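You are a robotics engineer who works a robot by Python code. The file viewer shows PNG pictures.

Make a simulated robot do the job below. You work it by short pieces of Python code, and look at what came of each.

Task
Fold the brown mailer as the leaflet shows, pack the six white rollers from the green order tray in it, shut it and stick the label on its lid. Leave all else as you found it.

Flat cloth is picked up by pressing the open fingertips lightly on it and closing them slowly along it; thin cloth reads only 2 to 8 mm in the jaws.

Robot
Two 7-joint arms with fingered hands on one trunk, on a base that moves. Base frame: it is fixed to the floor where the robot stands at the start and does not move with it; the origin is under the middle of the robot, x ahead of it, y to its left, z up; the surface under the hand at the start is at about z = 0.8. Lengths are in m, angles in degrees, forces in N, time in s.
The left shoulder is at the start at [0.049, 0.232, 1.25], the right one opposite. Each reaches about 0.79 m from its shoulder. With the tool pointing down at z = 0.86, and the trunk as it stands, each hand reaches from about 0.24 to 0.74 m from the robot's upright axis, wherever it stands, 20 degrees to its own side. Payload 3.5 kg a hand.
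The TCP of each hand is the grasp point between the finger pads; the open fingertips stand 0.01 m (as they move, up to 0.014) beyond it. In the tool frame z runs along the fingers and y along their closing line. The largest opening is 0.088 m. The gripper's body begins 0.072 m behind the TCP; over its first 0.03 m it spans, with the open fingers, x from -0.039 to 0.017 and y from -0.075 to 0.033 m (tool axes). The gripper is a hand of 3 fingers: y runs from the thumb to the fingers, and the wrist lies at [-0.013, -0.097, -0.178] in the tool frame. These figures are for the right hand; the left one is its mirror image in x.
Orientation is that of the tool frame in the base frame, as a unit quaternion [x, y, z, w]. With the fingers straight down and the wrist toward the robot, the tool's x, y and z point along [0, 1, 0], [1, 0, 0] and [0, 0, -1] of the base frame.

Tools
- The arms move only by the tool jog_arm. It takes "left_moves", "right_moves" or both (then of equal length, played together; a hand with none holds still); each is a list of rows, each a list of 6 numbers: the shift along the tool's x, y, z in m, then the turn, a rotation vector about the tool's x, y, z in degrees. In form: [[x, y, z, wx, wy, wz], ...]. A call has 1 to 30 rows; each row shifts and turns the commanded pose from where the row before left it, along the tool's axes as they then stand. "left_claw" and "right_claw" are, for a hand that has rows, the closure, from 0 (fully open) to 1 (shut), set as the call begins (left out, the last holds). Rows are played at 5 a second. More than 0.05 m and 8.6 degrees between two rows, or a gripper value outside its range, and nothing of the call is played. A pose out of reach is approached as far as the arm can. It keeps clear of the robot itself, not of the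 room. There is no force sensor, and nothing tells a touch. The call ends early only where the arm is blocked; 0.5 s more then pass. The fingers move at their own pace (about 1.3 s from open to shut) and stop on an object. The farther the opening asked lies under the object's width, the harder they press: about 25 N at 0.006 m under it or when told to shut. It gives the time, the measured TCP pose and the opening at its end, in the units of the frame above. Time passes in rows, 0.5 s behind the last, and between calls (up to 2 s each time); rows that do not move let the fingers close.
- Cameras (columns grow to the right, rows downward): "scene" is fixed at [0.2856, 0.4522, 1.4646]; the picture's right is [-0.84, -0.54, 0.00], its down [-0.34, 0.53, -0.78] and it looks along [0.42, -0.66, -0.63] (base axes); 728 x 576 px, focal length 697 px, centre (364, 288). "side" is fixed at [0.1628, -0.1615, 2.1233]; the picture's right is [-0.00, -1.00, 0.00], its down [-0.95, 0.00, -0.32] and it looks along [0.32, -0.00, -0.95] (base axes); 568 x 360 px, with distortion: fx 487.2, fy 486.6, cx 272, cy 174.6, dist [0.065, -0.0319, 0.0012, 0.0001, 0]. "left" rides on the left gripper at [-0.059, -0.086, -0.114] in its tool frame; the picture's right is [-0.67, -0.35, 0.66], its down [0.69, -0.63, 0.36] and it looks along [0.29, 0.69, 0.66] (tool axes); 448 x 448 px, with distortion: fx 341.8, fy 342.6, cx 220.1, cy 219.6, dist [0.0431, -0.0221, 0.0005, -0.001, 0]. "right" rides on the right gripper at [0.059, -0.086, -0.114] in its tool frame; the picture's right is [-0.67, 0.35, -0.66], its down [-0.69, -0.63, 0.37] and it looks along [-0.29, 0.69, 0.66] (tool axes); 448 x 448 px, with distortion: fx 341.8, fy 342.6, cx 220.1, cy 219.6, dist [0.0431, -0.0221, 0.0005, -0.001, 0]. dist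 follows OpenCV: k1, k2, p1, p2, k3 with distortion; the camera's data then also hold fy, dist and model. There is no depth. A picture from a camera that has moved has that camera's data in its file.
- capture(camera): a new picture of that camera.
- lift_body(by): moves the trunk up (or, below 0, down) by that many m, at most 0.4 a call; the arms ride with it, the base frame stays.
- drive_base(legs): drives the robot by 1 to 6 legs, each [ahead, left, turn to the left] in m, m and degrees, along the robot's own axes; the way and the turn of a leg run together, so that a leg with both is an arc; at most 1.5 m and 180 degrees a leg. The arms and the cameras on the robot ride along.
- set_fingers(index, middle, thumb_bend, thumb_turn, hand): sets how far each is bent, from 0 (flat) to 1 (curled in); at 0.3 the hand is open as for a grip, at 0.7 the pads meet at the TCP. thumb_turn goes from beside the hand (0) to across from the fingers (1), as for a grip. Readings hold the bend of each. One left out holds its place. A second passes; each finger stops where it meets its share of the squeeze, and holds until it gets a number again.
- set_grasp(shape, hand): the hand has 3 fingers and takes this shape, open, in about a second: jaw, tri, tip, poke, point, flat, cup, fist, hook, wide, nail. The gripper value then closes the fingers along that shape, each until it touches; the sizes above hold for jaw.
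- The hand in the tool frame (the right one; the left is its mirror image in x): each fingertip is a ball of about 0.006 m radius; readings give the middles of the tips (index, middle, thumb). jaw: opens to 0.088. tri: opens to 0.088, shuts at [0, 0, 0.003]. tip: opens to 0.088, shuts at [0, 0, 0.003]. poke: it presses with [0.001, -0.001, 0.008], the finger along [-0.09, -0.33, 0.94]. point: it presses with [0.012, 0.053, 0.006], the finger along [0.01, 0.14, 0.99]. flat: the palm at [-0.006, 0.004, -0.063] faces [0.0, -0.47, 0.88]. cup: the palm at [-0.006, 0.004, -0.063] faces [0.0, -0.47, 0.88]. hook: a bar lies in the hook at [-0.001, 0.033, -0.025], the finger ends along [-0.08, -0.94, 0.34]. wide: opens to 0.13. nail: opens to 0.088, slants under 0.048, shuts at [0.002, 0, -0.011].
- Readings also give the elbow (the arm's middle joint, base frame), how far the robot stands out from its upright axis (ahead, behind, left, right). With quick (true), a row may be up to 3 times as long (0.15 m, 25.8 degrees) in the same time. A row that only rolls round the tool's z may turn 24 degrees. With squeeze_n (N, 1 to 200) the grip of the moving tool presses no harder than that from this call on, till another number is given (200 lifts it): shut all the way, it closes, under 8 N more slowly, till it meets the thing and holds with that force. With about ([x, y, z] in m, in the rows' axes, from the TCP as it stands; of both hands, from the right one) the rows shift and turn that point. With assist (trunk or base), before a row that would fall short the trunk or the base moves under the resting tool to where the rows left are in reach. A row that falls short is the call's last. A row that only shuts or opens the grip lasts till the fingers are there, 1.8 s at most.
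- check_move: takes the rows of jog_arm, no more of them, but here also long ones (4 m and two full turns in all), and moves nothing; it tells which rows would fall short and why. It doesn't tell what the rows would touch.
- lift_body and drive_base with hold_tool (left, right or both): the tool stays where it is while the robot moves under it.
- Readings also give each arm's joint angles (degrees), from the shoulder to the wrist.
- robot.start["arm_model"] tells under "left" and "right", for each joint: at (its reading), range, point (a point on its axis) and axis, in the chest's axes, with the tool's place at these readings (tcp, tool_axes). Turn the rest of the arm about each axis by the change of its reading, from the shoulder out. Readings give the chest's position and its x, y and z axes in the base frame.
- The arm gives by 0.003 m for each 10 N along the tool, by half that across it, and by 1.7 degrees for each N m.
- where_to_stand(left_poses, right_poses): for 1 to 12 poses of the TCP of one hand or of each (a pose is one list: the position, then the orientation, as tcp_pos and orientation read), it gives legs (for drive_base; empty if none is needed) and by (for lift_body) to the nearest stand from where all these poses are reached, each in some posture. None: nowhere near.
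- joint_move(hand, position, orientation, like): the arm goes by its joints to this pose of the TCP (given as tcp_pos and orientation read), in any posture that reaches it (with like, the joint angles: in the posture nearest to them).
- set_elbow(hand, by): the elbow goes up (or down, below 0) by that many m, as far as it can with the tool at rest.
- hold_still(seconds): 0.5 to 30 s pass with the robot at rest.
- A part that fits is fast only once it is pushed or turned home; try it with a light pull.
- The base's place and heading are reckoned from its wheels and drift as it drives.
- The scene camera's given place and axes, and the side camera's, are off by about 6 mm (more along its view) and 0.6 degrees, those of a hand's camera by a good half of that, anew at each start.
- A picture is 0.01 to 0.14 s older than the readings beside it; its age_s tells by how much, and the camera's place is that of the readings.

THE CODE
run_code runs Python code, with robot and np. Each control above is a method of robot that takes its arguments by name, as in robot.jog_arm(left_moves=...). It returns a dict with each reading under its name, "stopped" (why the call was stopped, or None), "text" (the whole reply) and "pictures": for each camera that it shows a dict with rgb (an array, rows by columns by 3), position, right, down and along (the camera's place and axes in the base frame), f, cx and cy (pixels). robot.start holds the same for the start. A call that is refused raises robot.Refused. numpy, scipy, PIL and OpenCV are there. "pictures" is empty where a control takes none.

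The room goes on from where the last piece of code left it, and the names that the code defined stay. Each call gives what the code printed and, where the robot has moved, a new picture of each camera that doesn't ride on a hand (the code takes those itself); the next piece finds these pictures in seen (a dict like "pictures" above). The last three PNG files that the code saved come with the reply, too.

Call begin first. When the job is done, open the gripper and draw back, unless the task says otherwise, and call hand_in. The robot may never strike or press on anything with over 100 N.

Request:
begin()

```text
The code runs in /workdir/runs/start0.
t: 0.0
left_tcp_pos: [0.509, -0.057, 1.1049]
left_orientation: [0.707, 0.707, 0.0, -0.001]
left_grip_width: 0.0878
left_shape: jaw
left_bend: [0.3, 0.3, 0.3, 0.97]
left_fingertips: [[-0.005, 0.0499, 0.0025], [0.0093, 0.0504, 0.0034], [0.0004, -0.0501, 0.0006]]
left_joint angles: [117.9, 28.2, -98.6, 90.7, 99.7, -78.3, 115.2]
left_elbow: [0.3279, 0.2176, 1.3678]
right_tcp_pos: [0.3638, -0.4268, 0.9523]
right_orientation: [0.707, 0.708, -0.001, -0.001]
right_grip_width: 0.0874
right_shape: jaw
right_bend: [0.3, 0.3, 0.3, 0.97]
right_fingertips: [[0.0046, 0.0489, 0.0026], [-0.0092, 0.0501, 0.003], [-0.0002, -0.0499, 0.0013]]
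right_joint angles: [-24.4, 110.9, -5.7, 123.9, 49.8, -28.9, 76.8]
right_elbow: [0.0584, -0.526, 1.3114]
trunk travel left (down, up): [-0.3, 0.155]
robot x, y, heading: [-0.0041, -0.0006, -0.3]
stands out: [0.573, 0.23, 0.3, 0.6]
chest position: [-0.0071, -0.0021, 1.2235]
chest axes: [[0.9977, 0.0001, -0.0671], [0.0, 1.0, 0.0018], [0.0671, -0.0018, 0.9977]]
at 0 s; pictures: scene, side
```

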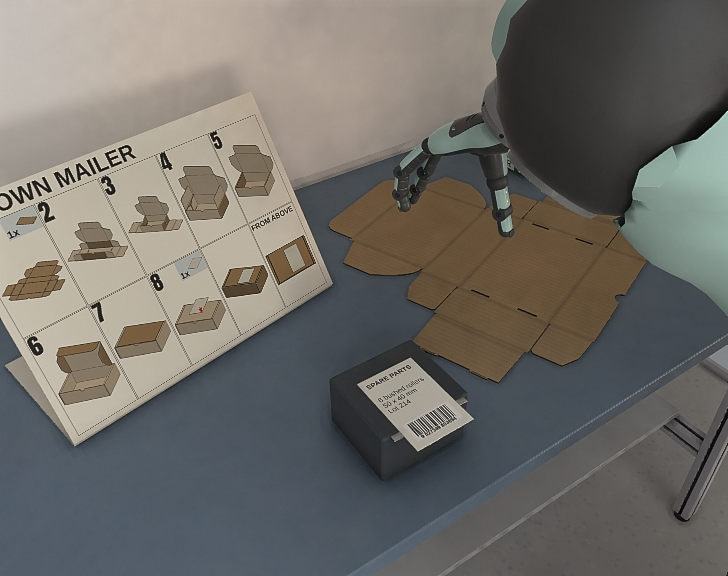

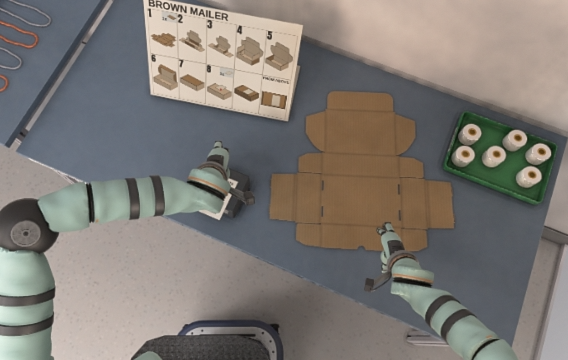

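```python
import cv2, json
from PIL import Image
print(robot.start.keys())
P=robot.start['pictures']
for k,v in P.items():
    print(k,{a:(b if a!='rgb' else b.shape) for a,b in v.items()})
print(robot.start['arm_model'])
def save(img,name,scale=1,crop=None):
    if crop is not None:
        x0,y0,x1,y1=crop; img=img[y0:y1,x0:x1]
    if scale!=1: img=cv2.resize(img,None,fx=scale,fy=scale,interpolation=cv2.INTER_CUBIC)
    Image.fromarray(img).save(name)
save(P['scene']['rgb'],'a.png',3,(0,80,350,460))
save(P['side']['rgb'],'b.png',4,(250,70,568,280))
```

```text
dict_keys(['stopped', 'text', 't', 'left_tcp_pos', 'left_orientation', 'left_grip_width', 'left_shape', 'left_bend', 'left_fingertips', 'left_joint angles', 'left_elbow', 'right_tcp_pos', 'right_orientation', 'right_grip_width', 'right_shape', 'right_bend', 'right_fingertips', 'right_joint angles', 'right_elbow', 'trunk travel left (down, up)', 'robot x, y, heading', 'stands out', 'chest position', 'chest axes', 'pictures', 'arm_model'])
scene {'position': array([0.2856, 0.4522, 1.4646]), 'right': array([-0.8435, -0.5371,  0.    ]), 'down': array([-0.337 ,  0.5292, -0.7787]), 'along': array([ 0.4183, -0.6568, -0.6274]), 'f': 696.7, 'cx': 364.0, 'cy': 288.0, 'age_s': 0.04, 'rgb': (576, 728, 3)}
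right {'position': array([ 0.2781, -0.368 ,  1.0656]), 'right': array([ 0.3519, -0.6688,  0.6549]), 'down': array([-0.6283, -0.6874, -0.3642]), 'along': array([ 0.6938, -0.2833, -0.6621]), 'f': 341.8, 'cx': 220.1, 'cy': 219.6, 'fy': 342.6, 'dist': array([ 0.0431, -0.0221,  0.0005, -0.001 ,  0.    ]), 'model': 'radial', 'age_s': 0.026, 'rgb': (448, 448, 3)}
left {'position': array([ 0.4246, -0.1149,  1.2187]), 'right': array([-0.3486, -0.6695, -0.6561]), 'down': array([-0.6299,  0.6856, -0.3649]), 'along': array([ 0.6941,  0.2861, -0.6606]), 'f': 341.8, 'cx': 220.1, 'cy': 219.6, 'fy': 342.6, 'dist': array([ 0.0431, -0.0221,  0.0005, -0.001 ,  0.    ]), 'model': 'radial', 'age_s': 0.045, 'rgb': (448, 448, 3)}
side {'position': array([ 0.1628, -0.1615,  2.1233]), 'right': array([-0.0026, -1.    ,  0.    ]), 'down': array([-0.946 ,  0.0025, -0.3241]), 'along': array([ 3.241e-01, -9.000e-04, -9.460e-01]), 'f': 487.2, 'cx': 272.0, 'cy': 174.6, 'fy': 486.6, 'dist': array([ 0.065 , -0.0319,  0.0012,  0.0001,  0.    ]), 'model': 'radial', 'age_s': 0.017, 'rgb': (360, 568, 3)}
{'left': {'at': [117.89, 28.2, -98.62, 90.7, 99.72, -78.33, 115.21], 'range': [[-66.0, 170.0], [-23.0, 147.0], [-147.0, 147.0], [2.0, 144.0], [-164.0, 164.0], [-164.0, 164.0], [-172.0, 172.0]], 'point': [[0.0374, 0.1752, 0.0008], [0.0549, 0.234, 0.0286], [0.1332, 0.2383, 0.0735], [0.3227, 0.2219, 0.1688], [0.3686, 0.1393, 0.1526], [0.4127, -0.0387, 0.0879], [0.4488, -0.0388, 0.0464]], 'axis': [[0.0005, -0.9559, -0.2938], [-0.4696, -0.2596, 0.8438], [-0.8665, -0.0476, -0.4969], [0.439, 0.4012, -0.8039], [-0.2271, 0.9153, 0.3328], [-0.9197, 0.368, -0.1367], [-0.6553, 0.0018, 0.7554]], 'slides': [False, False, False, False, False, False, False], 'tcp': [0.5216, -0.0518, -0.0828], 'tool_axes': [[-0.0005, 1.0, -0.0028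], [0.9976, 0.0007, 0.0688], [0.0688, -0.0028, -0.9976]]}, 'right': {'at': [-24.4, 110.86, -5.66, 123.94, 49.8, -28.87, 76.78], 'range': [[-66.0, 170.0], [-23.0, 147.0], [-147.0, 147.0], [2.0, 144.0], [-164.0, 164.0], [-164.0, 164.0], [-172.0, 172.0]], 'point': [[0.0373, -0.1708, 0.0014], [0.0291, -0.2377, 0.0032], [0.0314, -0.3222, 0.035], [0.0618, -0.5238, 0.0956], [0.1409, -0.5127, 0.0424], [0.2778, -0.4362, -0.0724], [0.3138, -0.4363, -0.114]], 'axis': [[-0.0007, -0.9548, 0.2972], [-0.9115, 0.1229, 0.3925], [0.0256, -0.9355, 0.3524], [0.4984, 0.3175, 0.8067], [0.7046, 0.3937, -0.5903], [0.965, -0.1962, 0.1738], [0.6542, -0.0016, -0.7563]], 'slides': [False, False, False, False, False, False, False], 'tcp': [0.3865, -0.4239, -0.2433], 'tool_axes': [[-0.0014, 1.0, -0.0033], [0.9977, 0.0016, 0.0673], [0.0673, -0.0032, -0.9977]]}}
at 0 s; pictures: a.png, b.png
```

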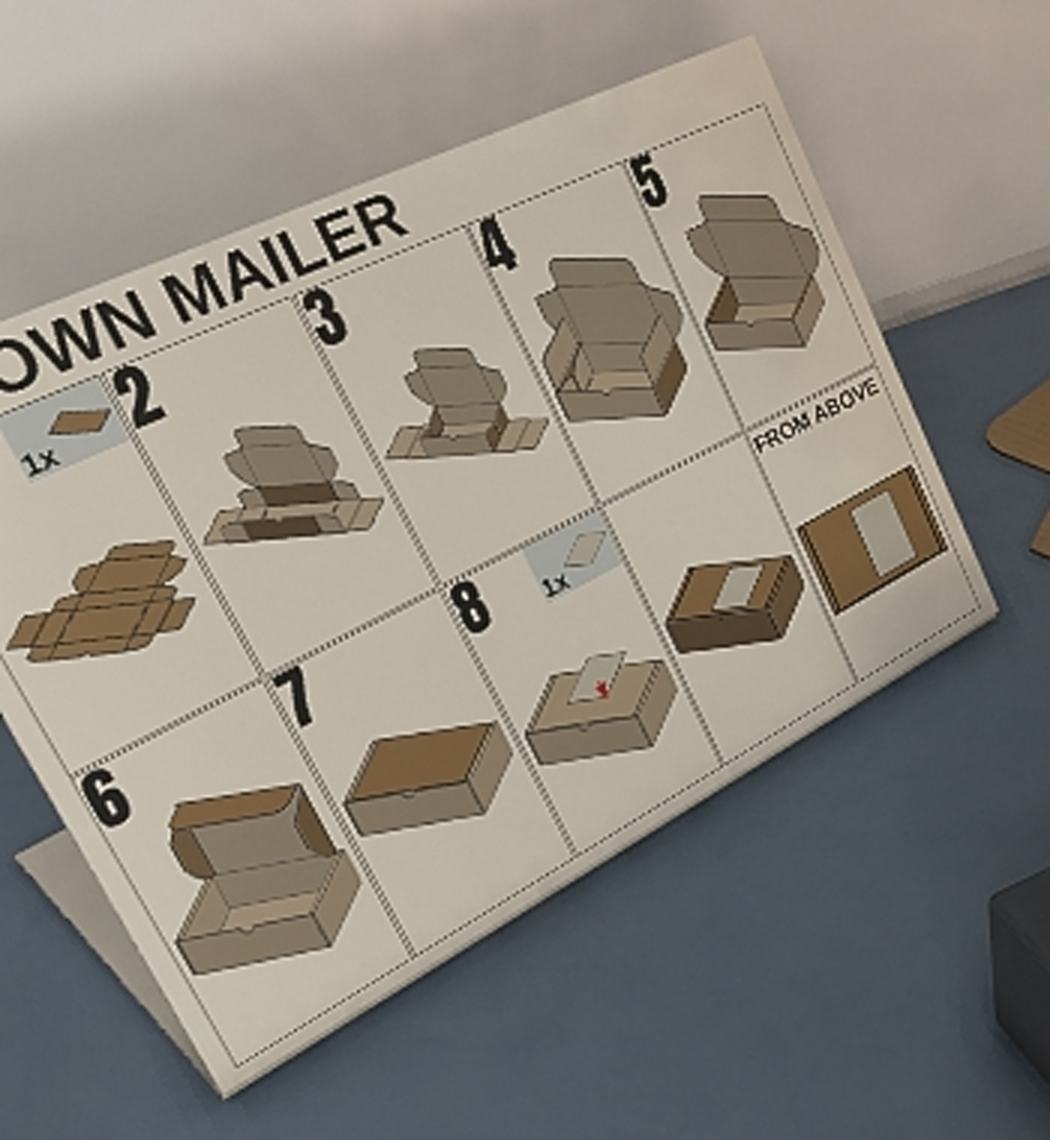

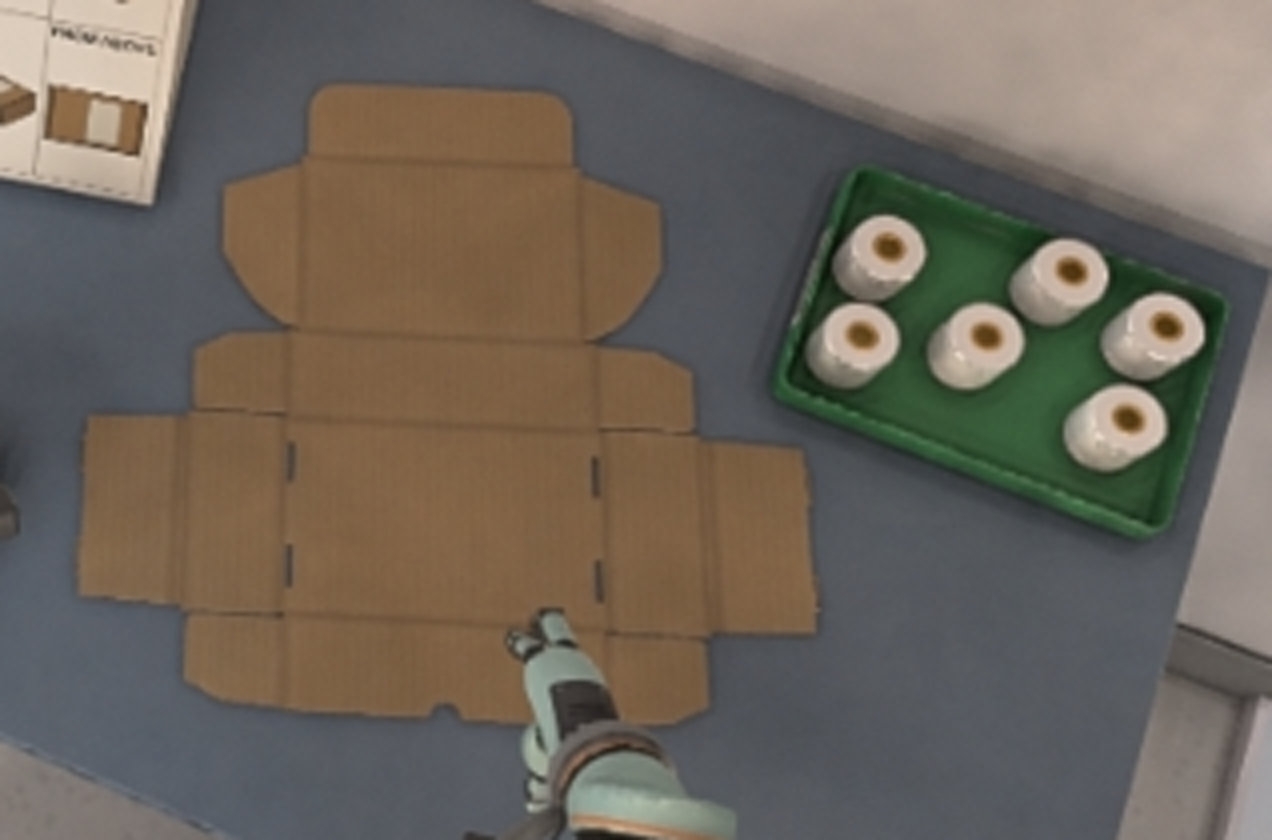

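```python
from scipy.spatial.transform import Rotation as R
save(P['left']['rgb'],'a.png',2)
save(P['right']['rgb'],'b.png',2)
save(P['side']['rgb'],'c.png',2.5)
def Kd(c):
    K=np.array([[c['f'],0,c['cx']],[0,c.get('fy',c['f']),c['cy']],[0,0,1.]])
    d=np.array(c.get('dist',np.zeros(5)),float)
    return K,d
def ray(c,u,v):
    K,d=Kd(c)
    p=cv2.undistortPoints(np.array([[[u,v]]],float),K,d)[0,0]
    r=p[0]*c['right']+p[1]*c['down']+c['along']
    return np.array(c['position']),r/np.linalg.norm(r)
def onz(c,u,v,z=0.8):
    o,r=ray(c,u,v); return o+r*(z-o[2])/r[2]
def proj(c,p):
    p=np.atleast_2d(np.array(p,float))-c['position']
    q=np.stack([p@c['right'],p@c['down'],p@c['along']],1)
    K,d=Kd(c)
    uv,_=cv2.projectPoints(q,np.zeros(3),np.zeros(3),K,d)
    uv=uv[:,0]
    return uv[0] if len(uv)==1 else uv
def tri(obs):
    A=np.zeros((3,3));b=np.zeros(3);L=[]
    for c,u,v in obs:
        o,r=ray(c,u,v);M=np.eye(3)-np.outer(r,r);A+=M;b+=M@o;L.append((o,M))
    p=np.linalg.solve(A,b)
    return p,[round(float(np.linalg.norm(M@(p-o))),4) for o,M in L]
np.set_printoptions(precision=4,suppress=True)
S=P['side']
for n,(x,y) in dict(floor_bl=(291,418),floor_br=(600,431),floor_fl=(286,614),floor_fr=(607,632),lid_bl=(294,329),lid_br=(594,341),lid_fl=(303,158),lid_fr=(578,170),tuck=(440,88),sideL=(82,505),sideR=(812,540),front=(400,716)).items():
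    print(n,onz(S,250+(x+.5)/4-.5,70+(y+.5)/4-.5))
```

```text
floor_bl [ 0.6172 -0.3073  0.8   ]
floor_br [ 0.607  -0.5269  0.8   ]
floor_fl [ 0.4735 -0.2986  0.8   ]
floor_fr [ 0.4608 -0.5186  0.8   ]
lid_bl [ 0.6859 -0.312   0.8   ]
lid_br [ 0.6759 -0.5286  0.8   ]
lid_fl [ 0.824  -0.3237  0.8   ]
lid_fr [ 0.813  -0.5283  0.8   ]
tuck [ 0.8824 -0.4297  0.8   ]
sideL [ 0.5525 -0.1573  0.8   ]
sideR [ 0.5265 -0.6661  0.8   ]
front [ 0.4026 -0.3733  0.8   ]
at 0 s; pictures: a.png, b.png, c.png
```

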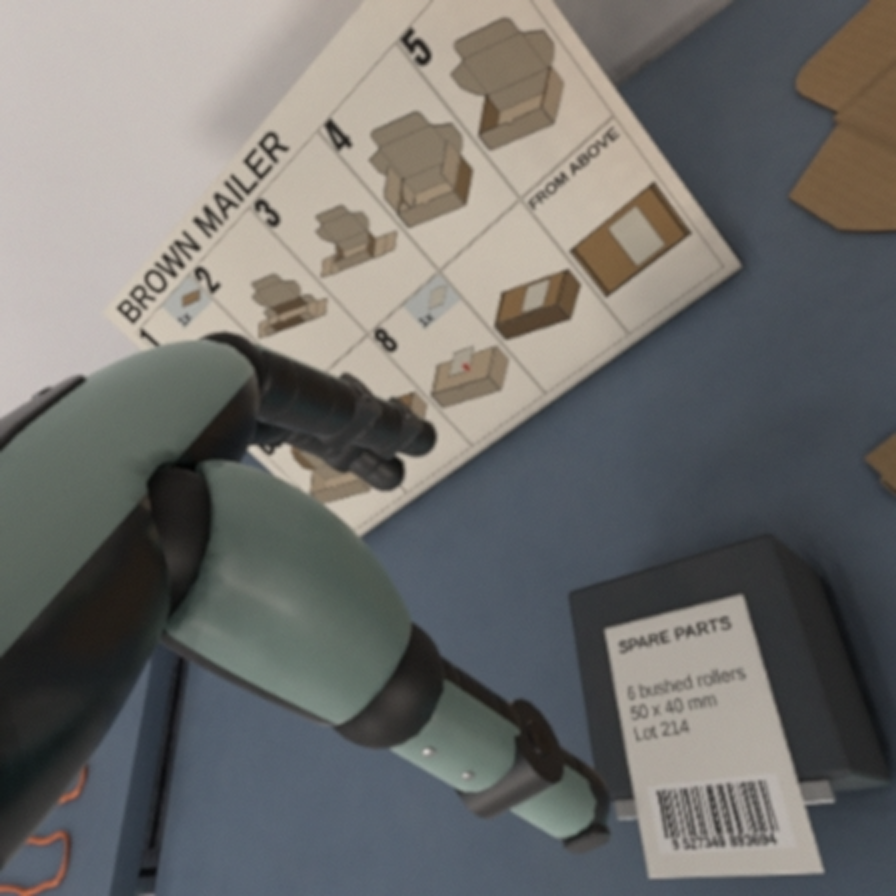

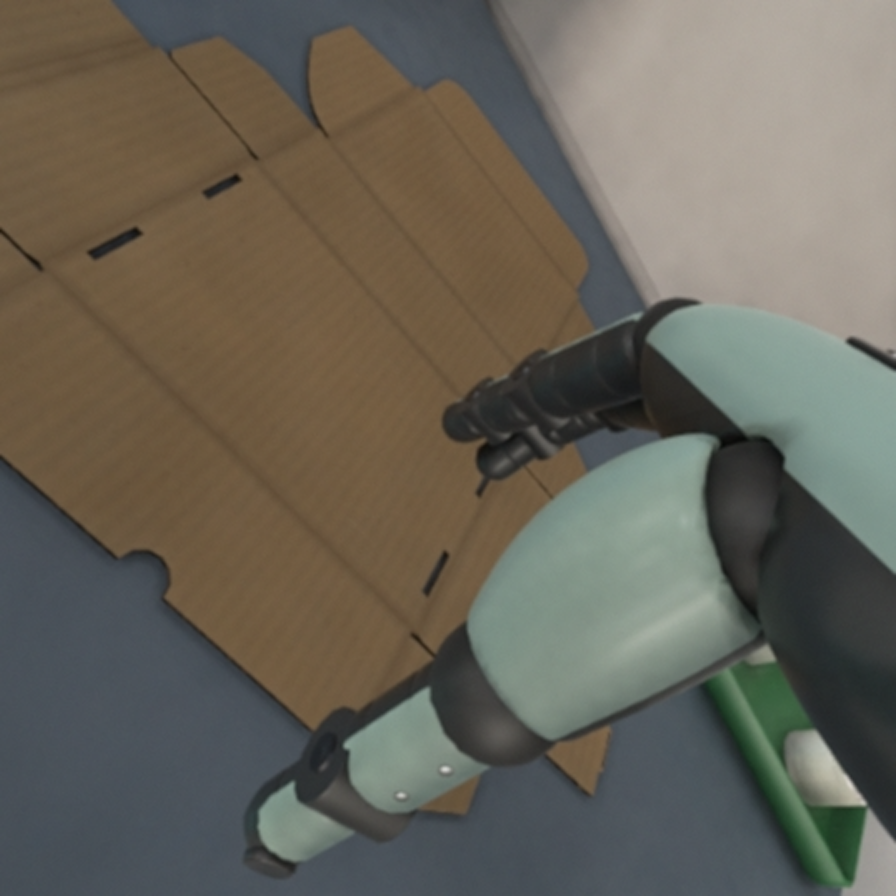

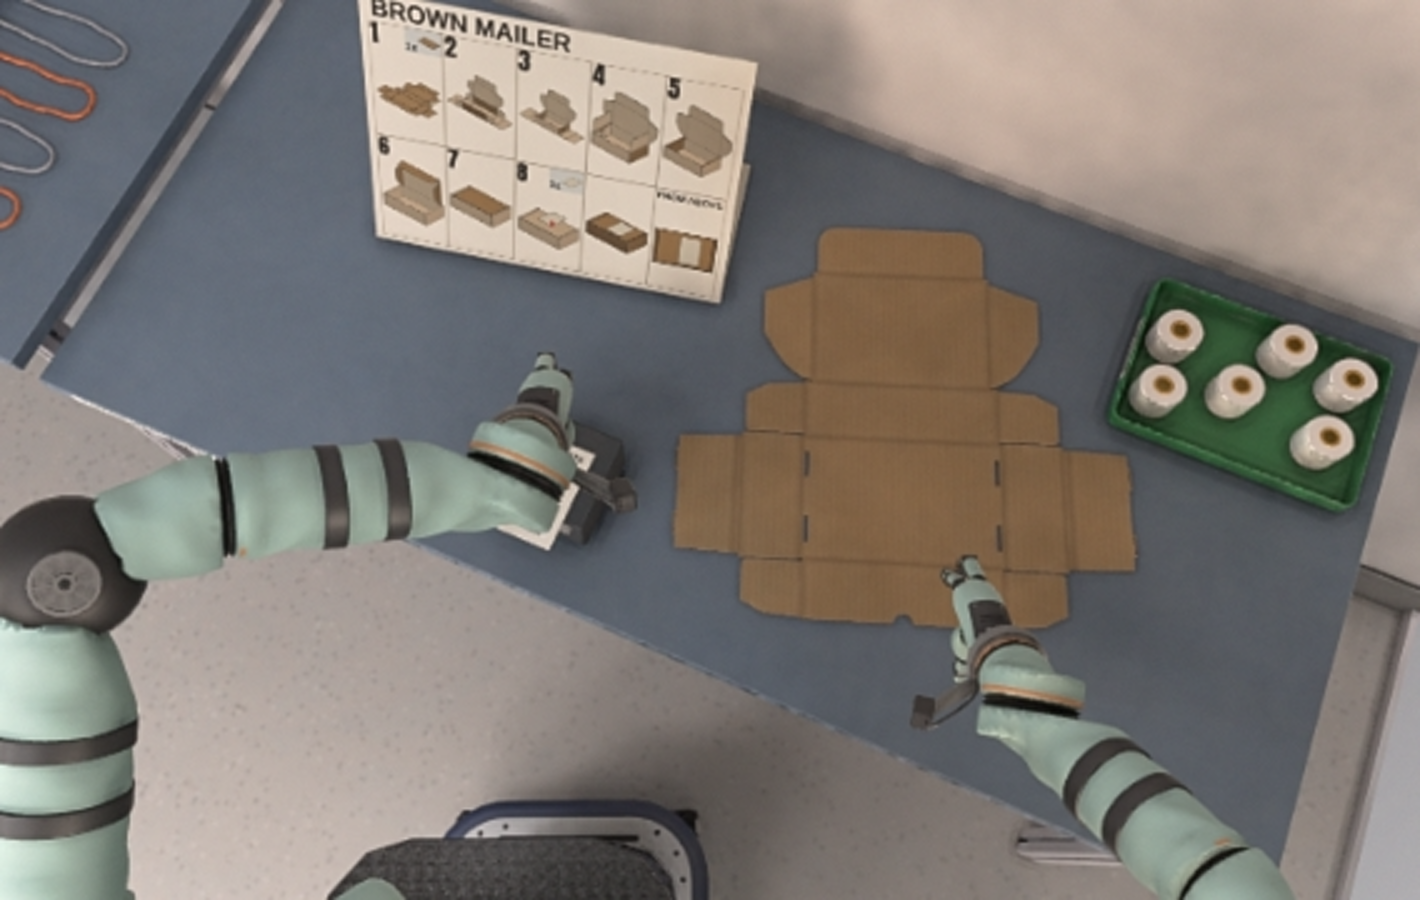

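```python
def ortho(c,x0,x1,y0,y1,z=0.8,res=0.0008,grid=0.05):
    # image: up=+x, left=+y
    xs=np.arange(x1,x0,-res); ys=np.arange(y1,y0,-res)
    X,Y=np.meshgrid(xs,ys,indexing='ij')
    pts=np.stack([X.ravel(),Y.ravel(),np.full(X.size,z)],1)-c['position']
    q=np.stack([pts@c['right'],pts@c['down'],pts@c['along']],1)
    K,d=Kd(c)
    a=q[:,0]/q[:,2];b=q[:,1]/q[:,2];r2=a*a+b*b
    rad=1+d[0]*r2+d[1]*r2*r2
    ad=a*rad+2*d[2]*a*b+d[3]*(r2+2*a*a); bd=b*rad+d[2]*(r2+2*b*b)+2*d[3]*a*b
    u=K[0,0]*ad+K[0,2];v=K[1,1]*bd+K[1,2]
    bad=(q[:,2]<=0.01)|(r2>1.5); u[bad]=-10
    im=cv2.remap(c['rgb'],u.reshape(X.shape).astype('f4'),v.reshape(X.shape).astype('f4'),cv2.INTER_CUBIC)
    if grid:
        for g in np.arange(np.ceil(x0/grid),x1/grid)*grid:
            r=int(round((x1-g)/res)); cv2.line(im,(0,r),(12,r),(255,255,0),1); cv2.putText(im,'%.2f'%g,(14,r+4),0,0.4,(255,255,0),1)
            for h in np.arange(np.ceil(y0/grid),y1/grid)*grid:
                cc=int(round((y1-h)/res)); cv2.circle(im,(cc,r),1,(0,255,255),-1)
        for h in np.arange(np.ceil(y0/grid),y1/grid)*grid:
            cc=int(round((y1-h)/res)); cv2.line(im,(cc,0),(cc,12),(255,255,0),1); cv2.putText(im,'%.2f'%h,(cc-16,24),0,0.4,(255,255,0),1)
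    return im
save(ortho(P['side'],0.3,0.95,-0.75,-0.05,res=0.0007),'a.png')
save(ortho(P['scene'],0.3,0.95,-0.75,-0.05,res=0.0007),'b.png')
save(ortho(P['right'],0.3,0.95,-0.75,-0.05,res=0.0007),'c.png')
for u,v in [(80,400),(420,550),(750,690),(1100,840),(1417,343),(1290,830),(760,95)]:
    print(onz(S,u/2.5,v/2.5))
```

```text
[0.6626 0.5241 0.8   ]
[0.4838 0.126  0.8   ]
[ 0.3294 -0.2368  0.8   ]
[ 0.1803 -0.5895  0.8   ]
[ 0.7291 -1.0157  0.8   ]
[ 0.1918 -0.7815  0.8   ]
[ 1.0731 -0.2651  0.8   ]
at 0 s; pictures: a.png, b.png, c.png
```

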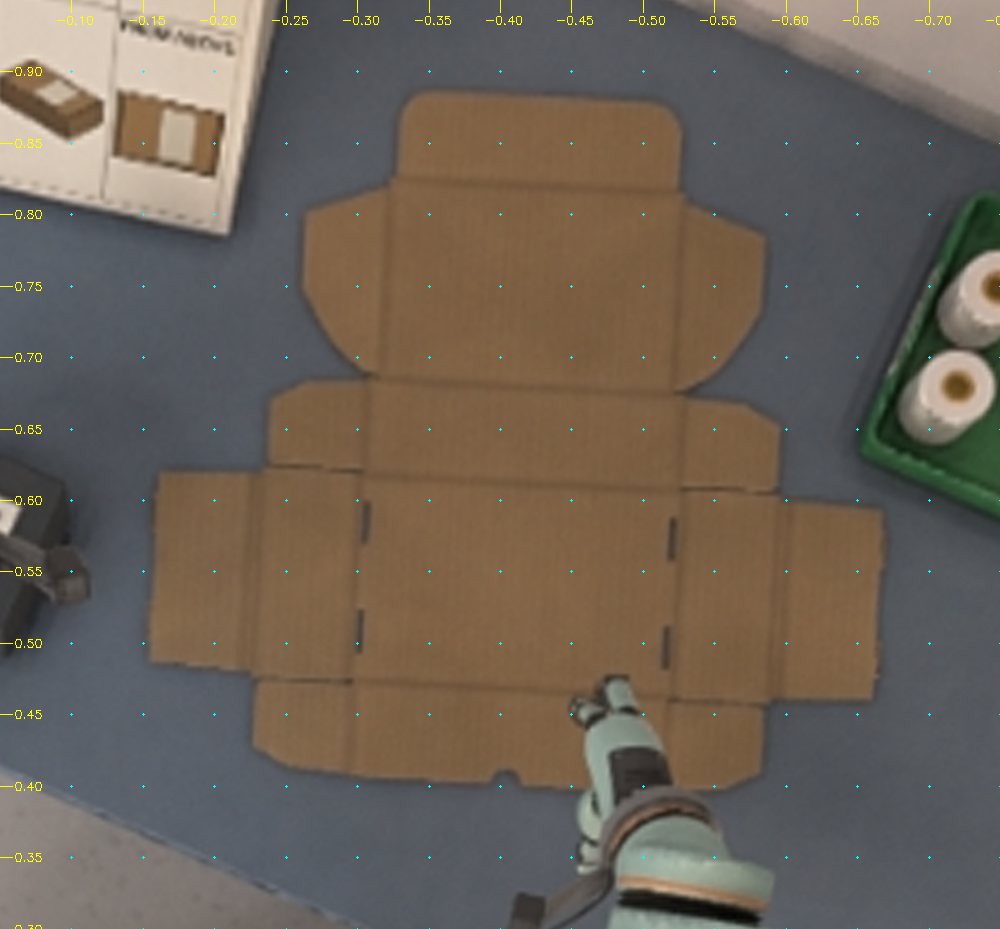

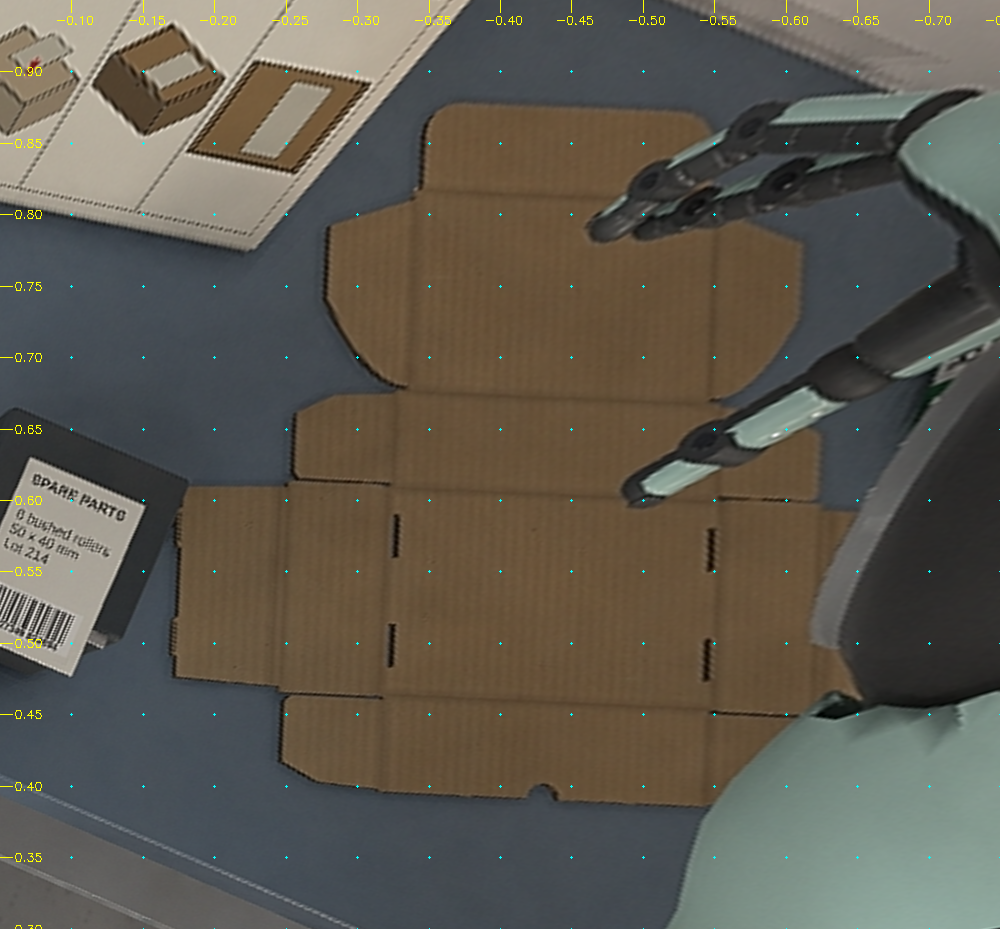

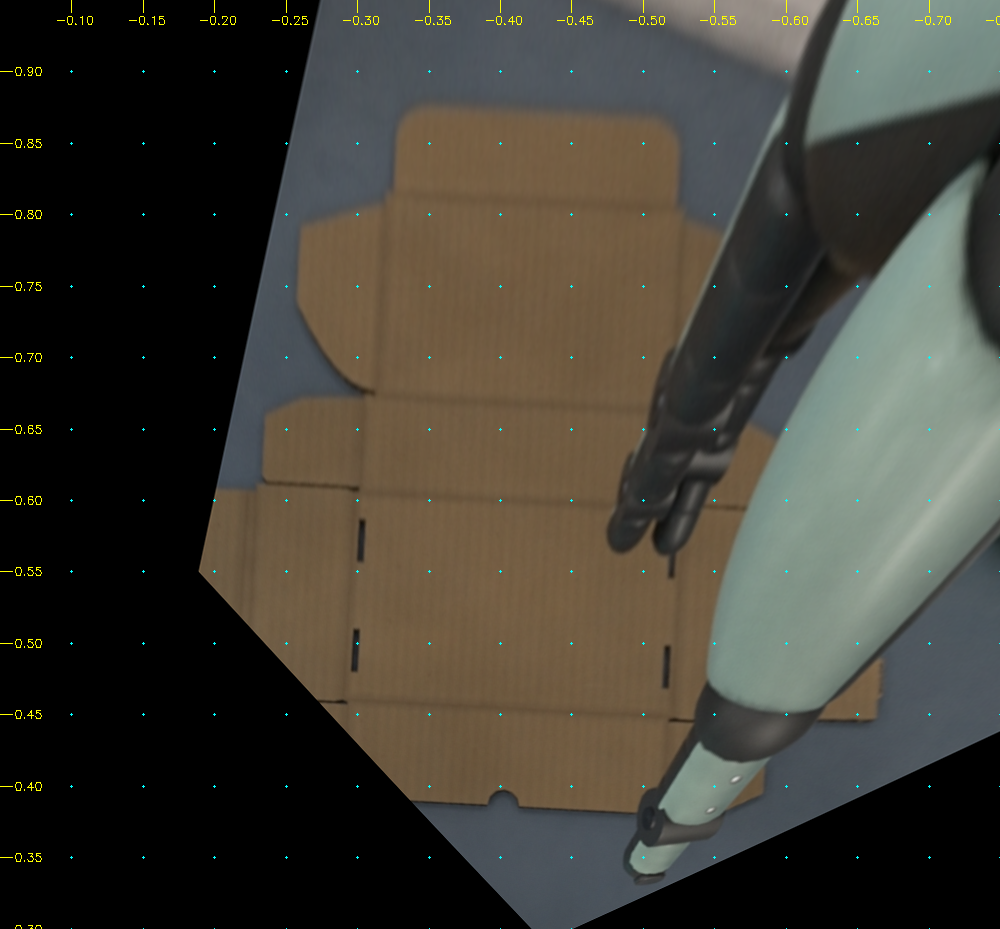

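```python
import time
ST={'r':robot.start}
CMD={}
def meas(h):
    r=ST['r']; return np.array(r[h+'_tcp_pos'],float),R.from_quat(r[h+'_orientation'])
def sync(h=None):
    for k in ([h] if h else ['left','right']): CMD[k]=meas(k)
sync()
def upd(r):
    if 'left_tcp_pos' in r: ST['r']=r
    if r.get('stopped'): print('STOPPED:',r['stopped'])
    return r
def show(h=None):
    r=ST['r']
    for k in ([h] if h else ['left','right']):
        p,q=meas(k); cp,cq=CMD[k]
        print(k,'p',p,'err',(p-cp)*1000,'rerr',np.round(np.degrees((q*cq.inv()).as_rotvec()),1),'w',r[k+'_grip_width'],'J',r[k+'_joint angles'],'elb',r[k+'_elbow'])
def rot(z,y):
    z=np.array(z,float);z/=np.linalg.norm(z);y=np.array(y,float);y=y-z*(y@z);y/=np.linalg.norm(y)
    return R.from_matrix(np.stack([np.cross(y,z),y,z],1))
DOWN=rot([0,0,-1],[1,0,0])
def Rz(a): return R.from_euler('z',a,degrees=True)
def Rx(a): return R.from_euler('x',a,degrees=True)
def Ry(a): return R.from_euler('y',a,degrees=True)
def nsteps(a,b,step,ang):
    return max(1,int(np.ceil(max(np.linalg.norm(b[0]-a[0])/step,np.degrees((a[1].inv()*b[1]).magnitude())/ang)-1e-9)))
def interp(a,b,n):
    rv=(a[1].inv()*b[1]).as_rotvec()
    return [(a[0]+(b[0]-a[0])*i/n,a[1]*R.from_rotvec(rv*i/n)) for i in range(1,n+1)]
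def torows(a,path):
    rows=[]
    for b in path:
        rows.append([float(x) for x in np.r_[a[1].inv().apply(b[0]-a[0]),np.degrees((a[1].inv()*b[1]).as_rotvec())]]); a=b
    return rows
def dens(wps,step,ang):
    # wps: dict hand-> list of poses (equal length)
    cur={h:CMD[h] for h in wps}; out={h:[] for h in wps}
    for i in range(len(next(iter(wps.values())))):
        tg={h:(np.array(wps[h][i][0],float),wps[h][i][1] if wps[h][i][1] is not None else cur[h][1]) for h in wps}
        n=max(nsteps(cur[h],tg[h],step,ang) for h in wps)
        for h in wps: out[h]+=interp(cur[h],tg[h],n); cur[h]=tg[h]
    return out
def go(left=None,right=None,step=0.03,ang=7,lc=None,rc=None,check=False,quiet=False,**kw):
    wps={}
    for h,w in (('left',left),('right',right)):
        if w is not None: wps[h]=w if isinstance(w,list) else [w]
    paths=dens(wps,step,ang); N=len(next(iter(paths.values())))
    if check:
        big=dens(wps,0.1,20)
        r=robot.check_move(**{h+'_moves':torows(CMD[h],big[h])[:30] for h in big}); print(r['text']); return r
    for i in range(0,N,30):
        a={h+'_moves':torows(CMD[h],paths[h][i:i+30]) for h in paths}
        if i==0:
            if lc is not None: a['left_claw']=lc
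            if rc is not None: a['right_claw']=rc
        r=upd(robot.jog_arm(**a,**kw))
        for h in paths: CMD[h]=paths[h][i:i+30][-1]
        if r.get('stopped'):
            print(r['text'][:600]); show()
            for h in paths: sync(h)
            raise RuntimeError('stopped')
    if not quiet:
        for h in paths: show(h)
    return r
def cap(n): 
    r=robot.capture(camera=n); return r['pictures'][n]
print(robot.check_move(left_moves=[[0.05,0.05,0,0,0,0]])['text'])
r=robot.capture(camera='left'); print(r['text'])
```

```text
every row is in reach
left fingertips at the last pose, as now bent (base frame): [[0.607, -0.01, 1.104], [0.608, 0.004, 1.103], [0.508, -0.005, 1.105]]
taken
at 0 s; pictures: scene, side
```

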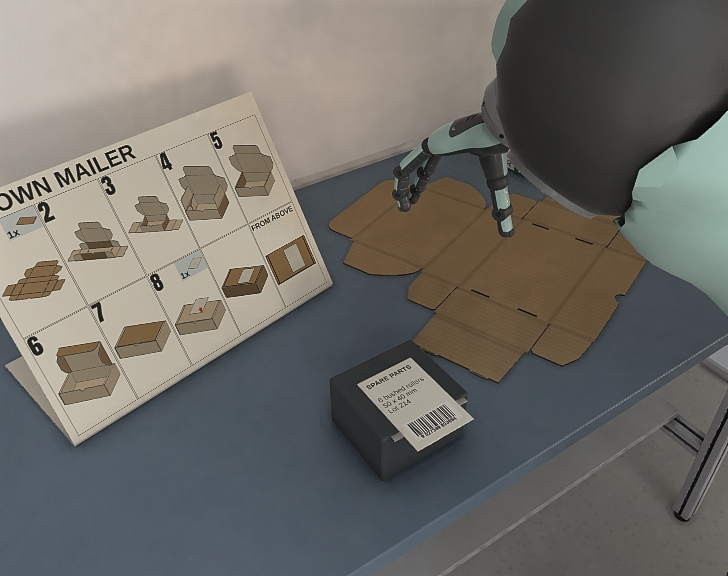

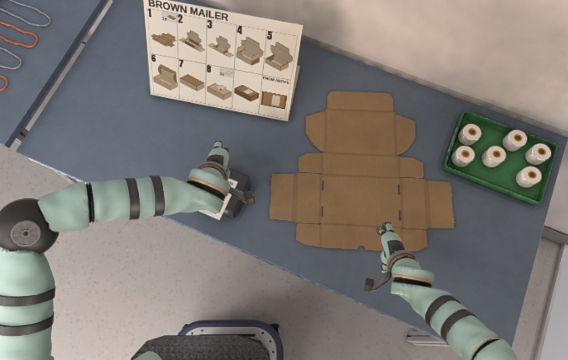

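```python
C=P['scene'];Lc=P['left']
print(tri([(C,250,93),(S,757/2.5,63/2.5)]))
print(tri([(C,332,285),(S,720/2.5,301/2.5),(Lc,371,132.5)]))
print(tri([(C,76,446),(S,376/2.5,236/2.5)]))
print('label',[tri([(C,*a),(Lc,b[0]/2,b[1]/2)]) for a,b in [((357,386),(605,629)),((411,358),(743,595)),((473,419),(824,872)),((418,451),(649,878))]])
print('disp',[tri([(C,*a),(Lc,b[0]/2,b[1]/2)]) for a,b in [((331,376),(570,594)),((411,339),(770,536))]])
go(left=([0.62,-0.08,1.06],DOWN),check=True)
```

```text
(array([ 0.9213, -0.2433,  1.0687]), [0.0041, 0.0041])
(array([ 0.7705, -0.2085,  0.8092]), [0.0062, 0.0114, 0.0105])
(array([0.8594, 0.1973, 0.8095]), [0.0092, 0.0092])
label [(array([ 0.5833, -0.0009,  0.8857]), [0.0003, 0.0003]), (array([ 0.5518, -0.0683,  0.8905]), [0.0002, 0.0002]), (array([ 0.4528, -0.0249,  0.8888]), [0.0013, 0.0013]), (array([0.4822, 0.0423, 0.8871]), [0.001, 0.001])]
disp [(array([0.6127, 0.005 , 0.8885]), [0.0025, 0.0025]), (array([ 0.566 , -0.0951,  0.8916]), [0.0013, 0.0013])]
every row is in reach
left fingertips at the last pose, as now bent (base frame): [[0.668, -0.083, 1.059], [0.669, -0.069, 1.058], [0.569, -0.078, 1.06]]
at 0 s; pictures: scene, side
```

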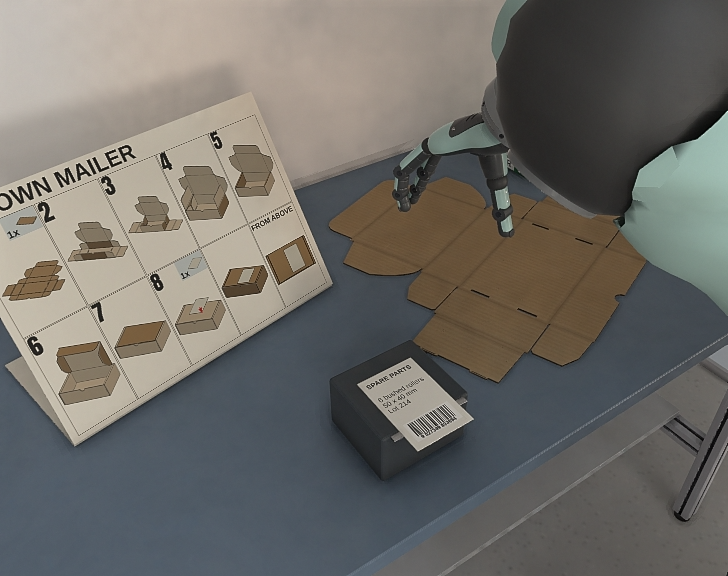

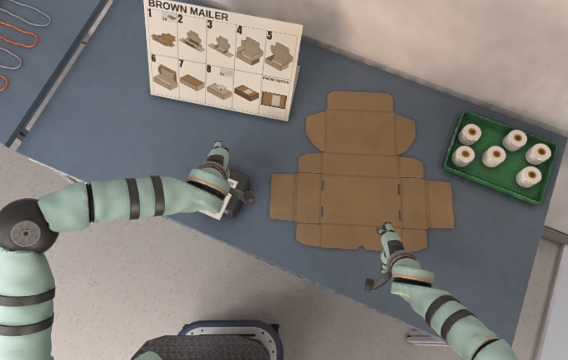

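```python
def planeview(c,o,ex,ey,w,h,res):
    a=np.arange(0,w,res);b=np.arange(0,h,res)
    B,A=np.meshgrid(b,a,indexing='ij')
    pts=o+A.ravel()[:,None]*ex+B.ravel()[:,None]*ey
    uv=proj(c,pts)
    return cv2.remap(c['rgb'],uv[:,0].reshape(A.shape).astype('f4'),uv[:,1].reshape(A.shape).astype('f4'),cv2.INTER_CUBIC)
go(left=([0.69,-0.02,1.0],DOWN))
c1=cap('left'); save(c1['rgb'],'a.png',2)
br=np.array([0.7705,-0.2085,0.8092]);tr=np.array([0.9213,-0.2433,1.0687]);bl=np.array([0.8594,0.1973,0.8095])
ex=(br-bl)/np.linalg.norm(br-bl);ey=(br-tr)/np.linalg.norm(br-tr)
LO=bl+(tr-br)-0.02*ex-0.02*ey
save(planeview(c1,LO,ex,ey,0.46,0.34,0.00035),'b.png')
```

```text
left p [ 0.6864 -0.0195  0.9997] err [-3.6  0.5 -0.3] rerr [-0.2 -0.1  0. ] w 0.0876 J [94.5, -0.6, -88.4, 11.9, 97.5, -60.0, 55.3] elb [0.3253, 0.1131, 1.2115]
at 2 s; pictures: scene, side, a.png, b.png
```

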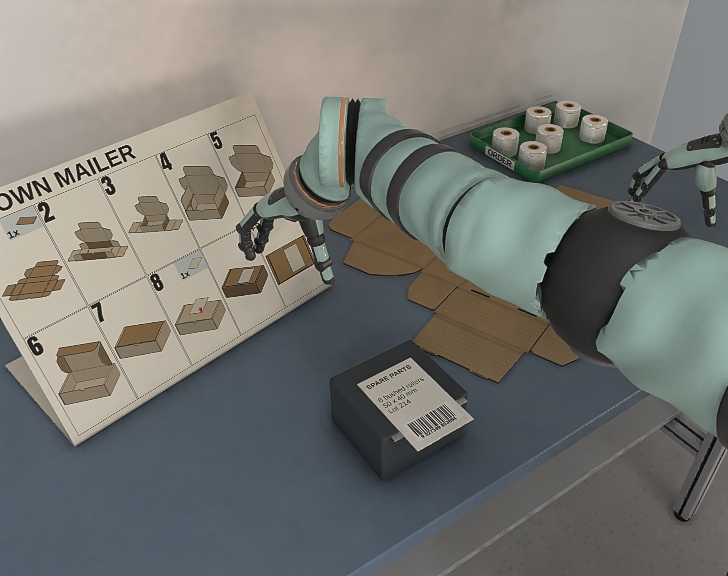

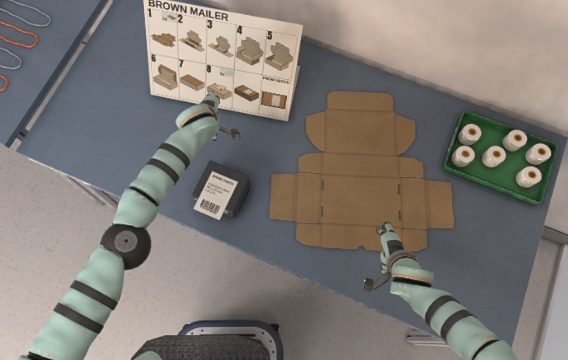

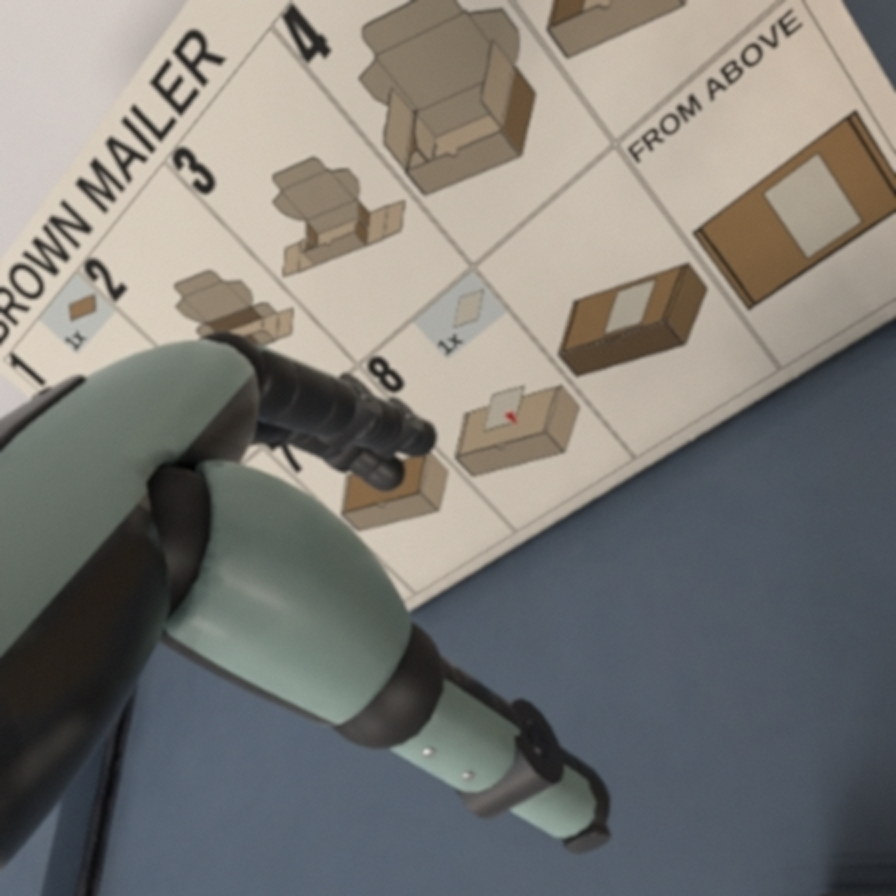

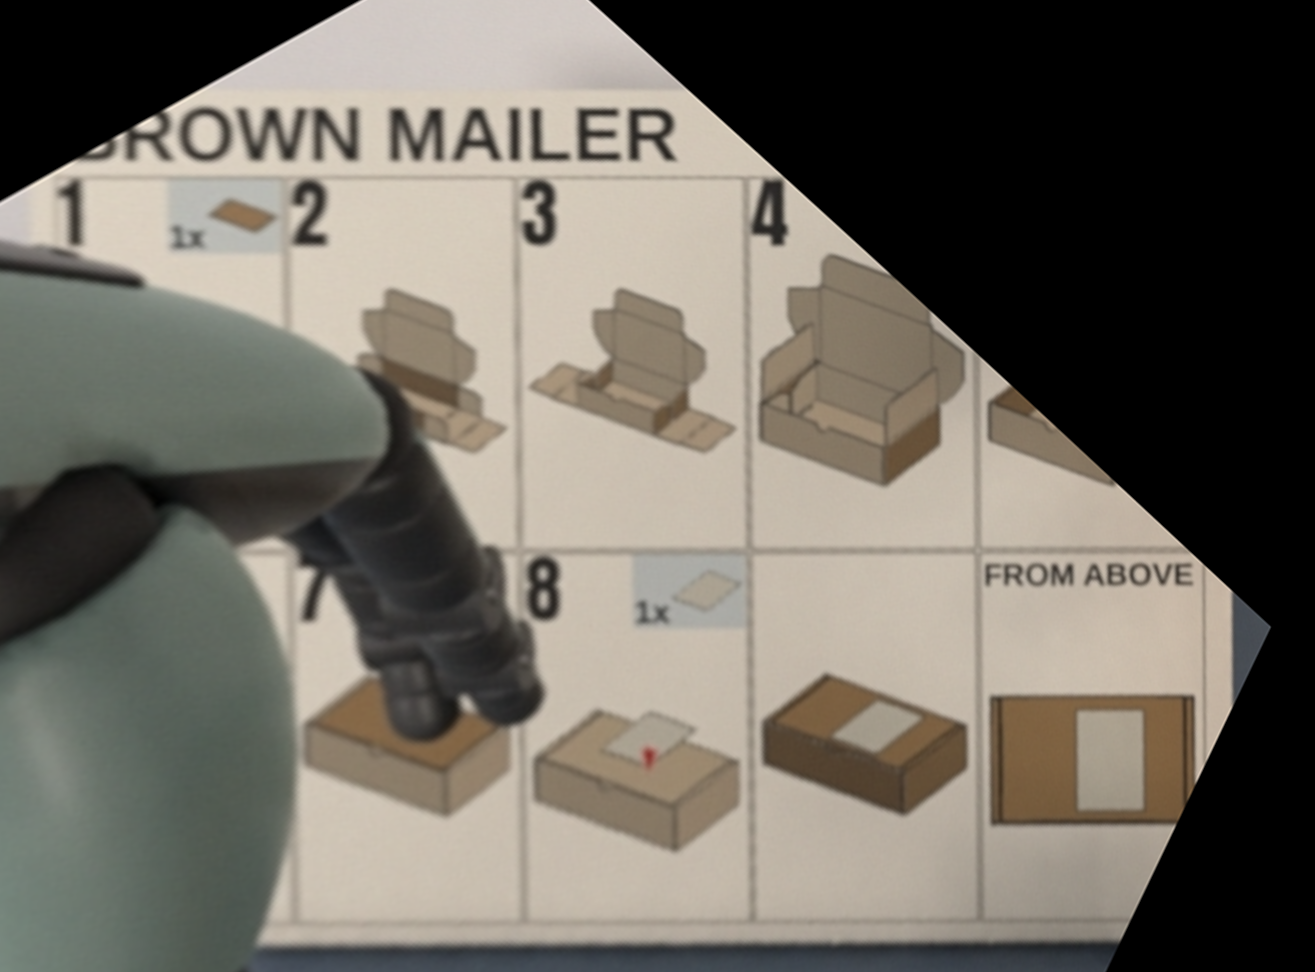

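```python
go(left=([0.5,0.05,1.1],DOWN))
pv=C['position']+0.42*C['along']+0.06*C['down']
qv=rot(C['down'],-C['right'])
print(pv)
go(left=(pv,qv),check=True)
```

```text
left p [0.4961 0.0498 1.1013] err [-3.9 -0.2  1.3] rerr [-0.3 -0.2  0. ] w 0.0876 J [115.1, 47.7, -100.3, 109.5, 92.4, -76.1, 115.1] elb [0.3087, 0.3218, 1.3761]
[0.4411 0.2081 1.1544]
every row is in reach
left fingertips at the last pose, as now bent (base frame): [[0.478, 0.235, 1.152], [0.472, 0.245, 1.16], [0.392, 0.184, 1.155]]
at 5 s; pictures: scene, side
```

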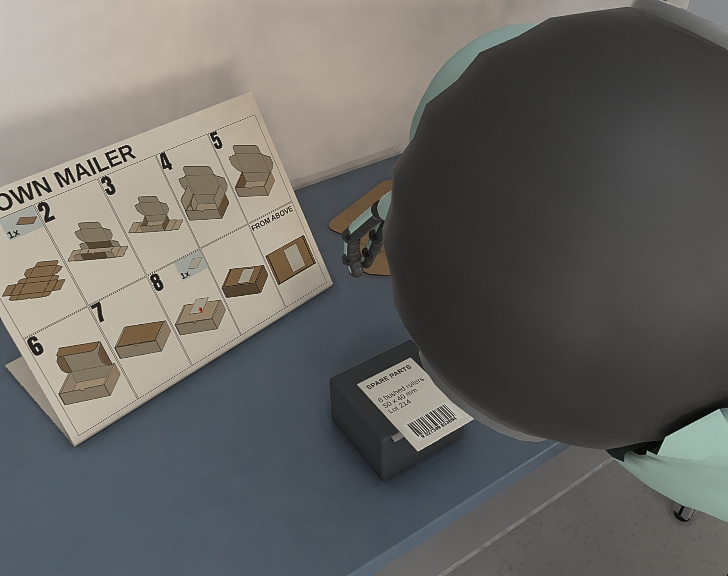

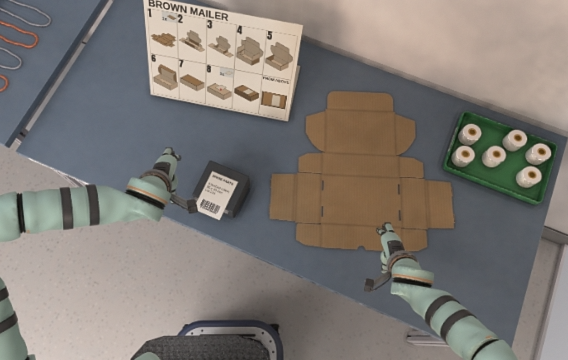

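```python
nT=np.array([np.cos(np.radians(-23)),np.sin(np.radians(-23)),0]);tT=np.array([-nT[1],nT[0],0])
def nt(p): return np.round([p@nT,p@tT,p[2]],3)
print('foot',nt(onz(C,683,520,0.0)), nt(onz(S,1020/2.5,845/2.5,0.0)))
for z in (0.1,0.15,0.2,0.25,0.3): print(z,'bar',nt(onz(C,430,576,z)),nt(onz(C,672,424,z)),nt(onz(C,700,445,z)),'base',onz(S,580/2.5,800/2.5,z),onz(S,708/2.5,880/2.5,z))
save(seen['scene']['rgb'],'a.png',3,(400,330,728,576))
save(seen['side']['rgb'],'b.png',4,(100,260,568,360))
sync()
go(left=([0.45,0.0,1.0],DOWN))
c=cap('left'); save(c['rgb'],'c.png',2)
print(ST['r']['text'])
```

```text
foot [ 0.433 -0.628  0.   ] [ 0.448 -0.589  0.   ]
0.1 bar [ 0.624 -0.007  0.1  ] [ 0.594 -0.761  0.1  ] [ 0.514 -0.761  0.1  ] base [ 0.2474 -0.0034  0.1   ] [ 0.1292 -0.2048  0.1   ]
0.15 bar [0.605 0.012 0.15 ] [ 0.576 -0.714  0.15 ] [ 0.499 -0.714  0.15 ] base [ 0.2453 -0.0073  0.15  ] [ 0.13   -0.2038  0.15  ]
0.2 bar [0.585 0.032 0.2  ] [ 0.557 -0.666  0.2  ] [ 0.483 -0.667  0.2  ] base [ 0.2432 -0.0112  0.2   ] [ 0.1308 -0.2027  0.2   ]
0.25 bar [0.565 0.052 0.25 ] [ 0.539 -0.619  0.25 ] [ 0.467 -0.62   0.25 ] base [ 0.2412 -0.0152  0.25  ] [ 0.1317 -0.2016  0.25  ]
0.3 bar [0.545 0.071 0.3  ] [ 0.52  -0.572  0.3  ] [ 0.452 -0.572  0.3  ] base [ 0.2391 -0.0191  0.3   ] [ 0.1325 -0.2006  0.3   ]
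left p [ 0.446  -0.0009  1.001 ] err [-4.  -0.9  1. ] rerr [0.1 0.1 0. ] w 0.0876 J [108.8, 33.3, -104.7, 112.5, 80.7, -80.1, 137.0] elb [0.3435, 0.2607, 1.3287]
t: 6.7
left_tcp_pos: [0.446, -0.0009, 1.001]
left_orientation: [0.707, 0.707, 0.0, -0.001]
left_grip_width: 0.0876
left_shape: jaw
left_bend: [0.3, 0.3, 0.3, 0.97]
left_fingertips: [[-0.005, 0.0499, 0.0025], [0.0093, 0.0504, 0.0034], [0.0004, -0.0501, 0.0006]]
left_joint angles: [108.8, 33.3, -104.7, 112.5, 80.7, -80.1, 137.0]
left_elbow: [0.3435, 0.2607, 1.3287]
right_tcp_pos: [0.3637, -0.4272, 0.9513]
right_orientation: [0.707, 0.708, -0.001, -0.002]
right_grip_width: 0.0875
right_shape: jaw
right_bend: [0.3, 0.3, 0.3, 0.97]
right_fingertips: [[0.0046, 0.0489, 0.0026], [-0.0092, 0.0501, 0.003], [-0.0002, -0.0499, 0.0013]]
right_joint angles: [-24.4, 111.0, -5.6, 123.9, 50.0, -28.8, 76.6]
right_elbow: [0.0615, -0.5279, 1.3137]
left joints allow a turn about the tool's z of: [60.0, -60.0]
trunk travel left (down, up): [-0.3, 0.155]
robot x, y, heading: [-0.0041, -0.0006, -0.3]
stands out: [0.51, 0.23, 0.327, 0.6]
chest position: [-0.0084, -0.0028, 1.2244]
chest axes: [[0.9977, 0.0001, -0.0672], [0.0, 1.0, 0.0017], [0.0672, -0.0017, 0.9977]]
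at 7 s; pictures: scene, side, a.png, b.png, c.png
```

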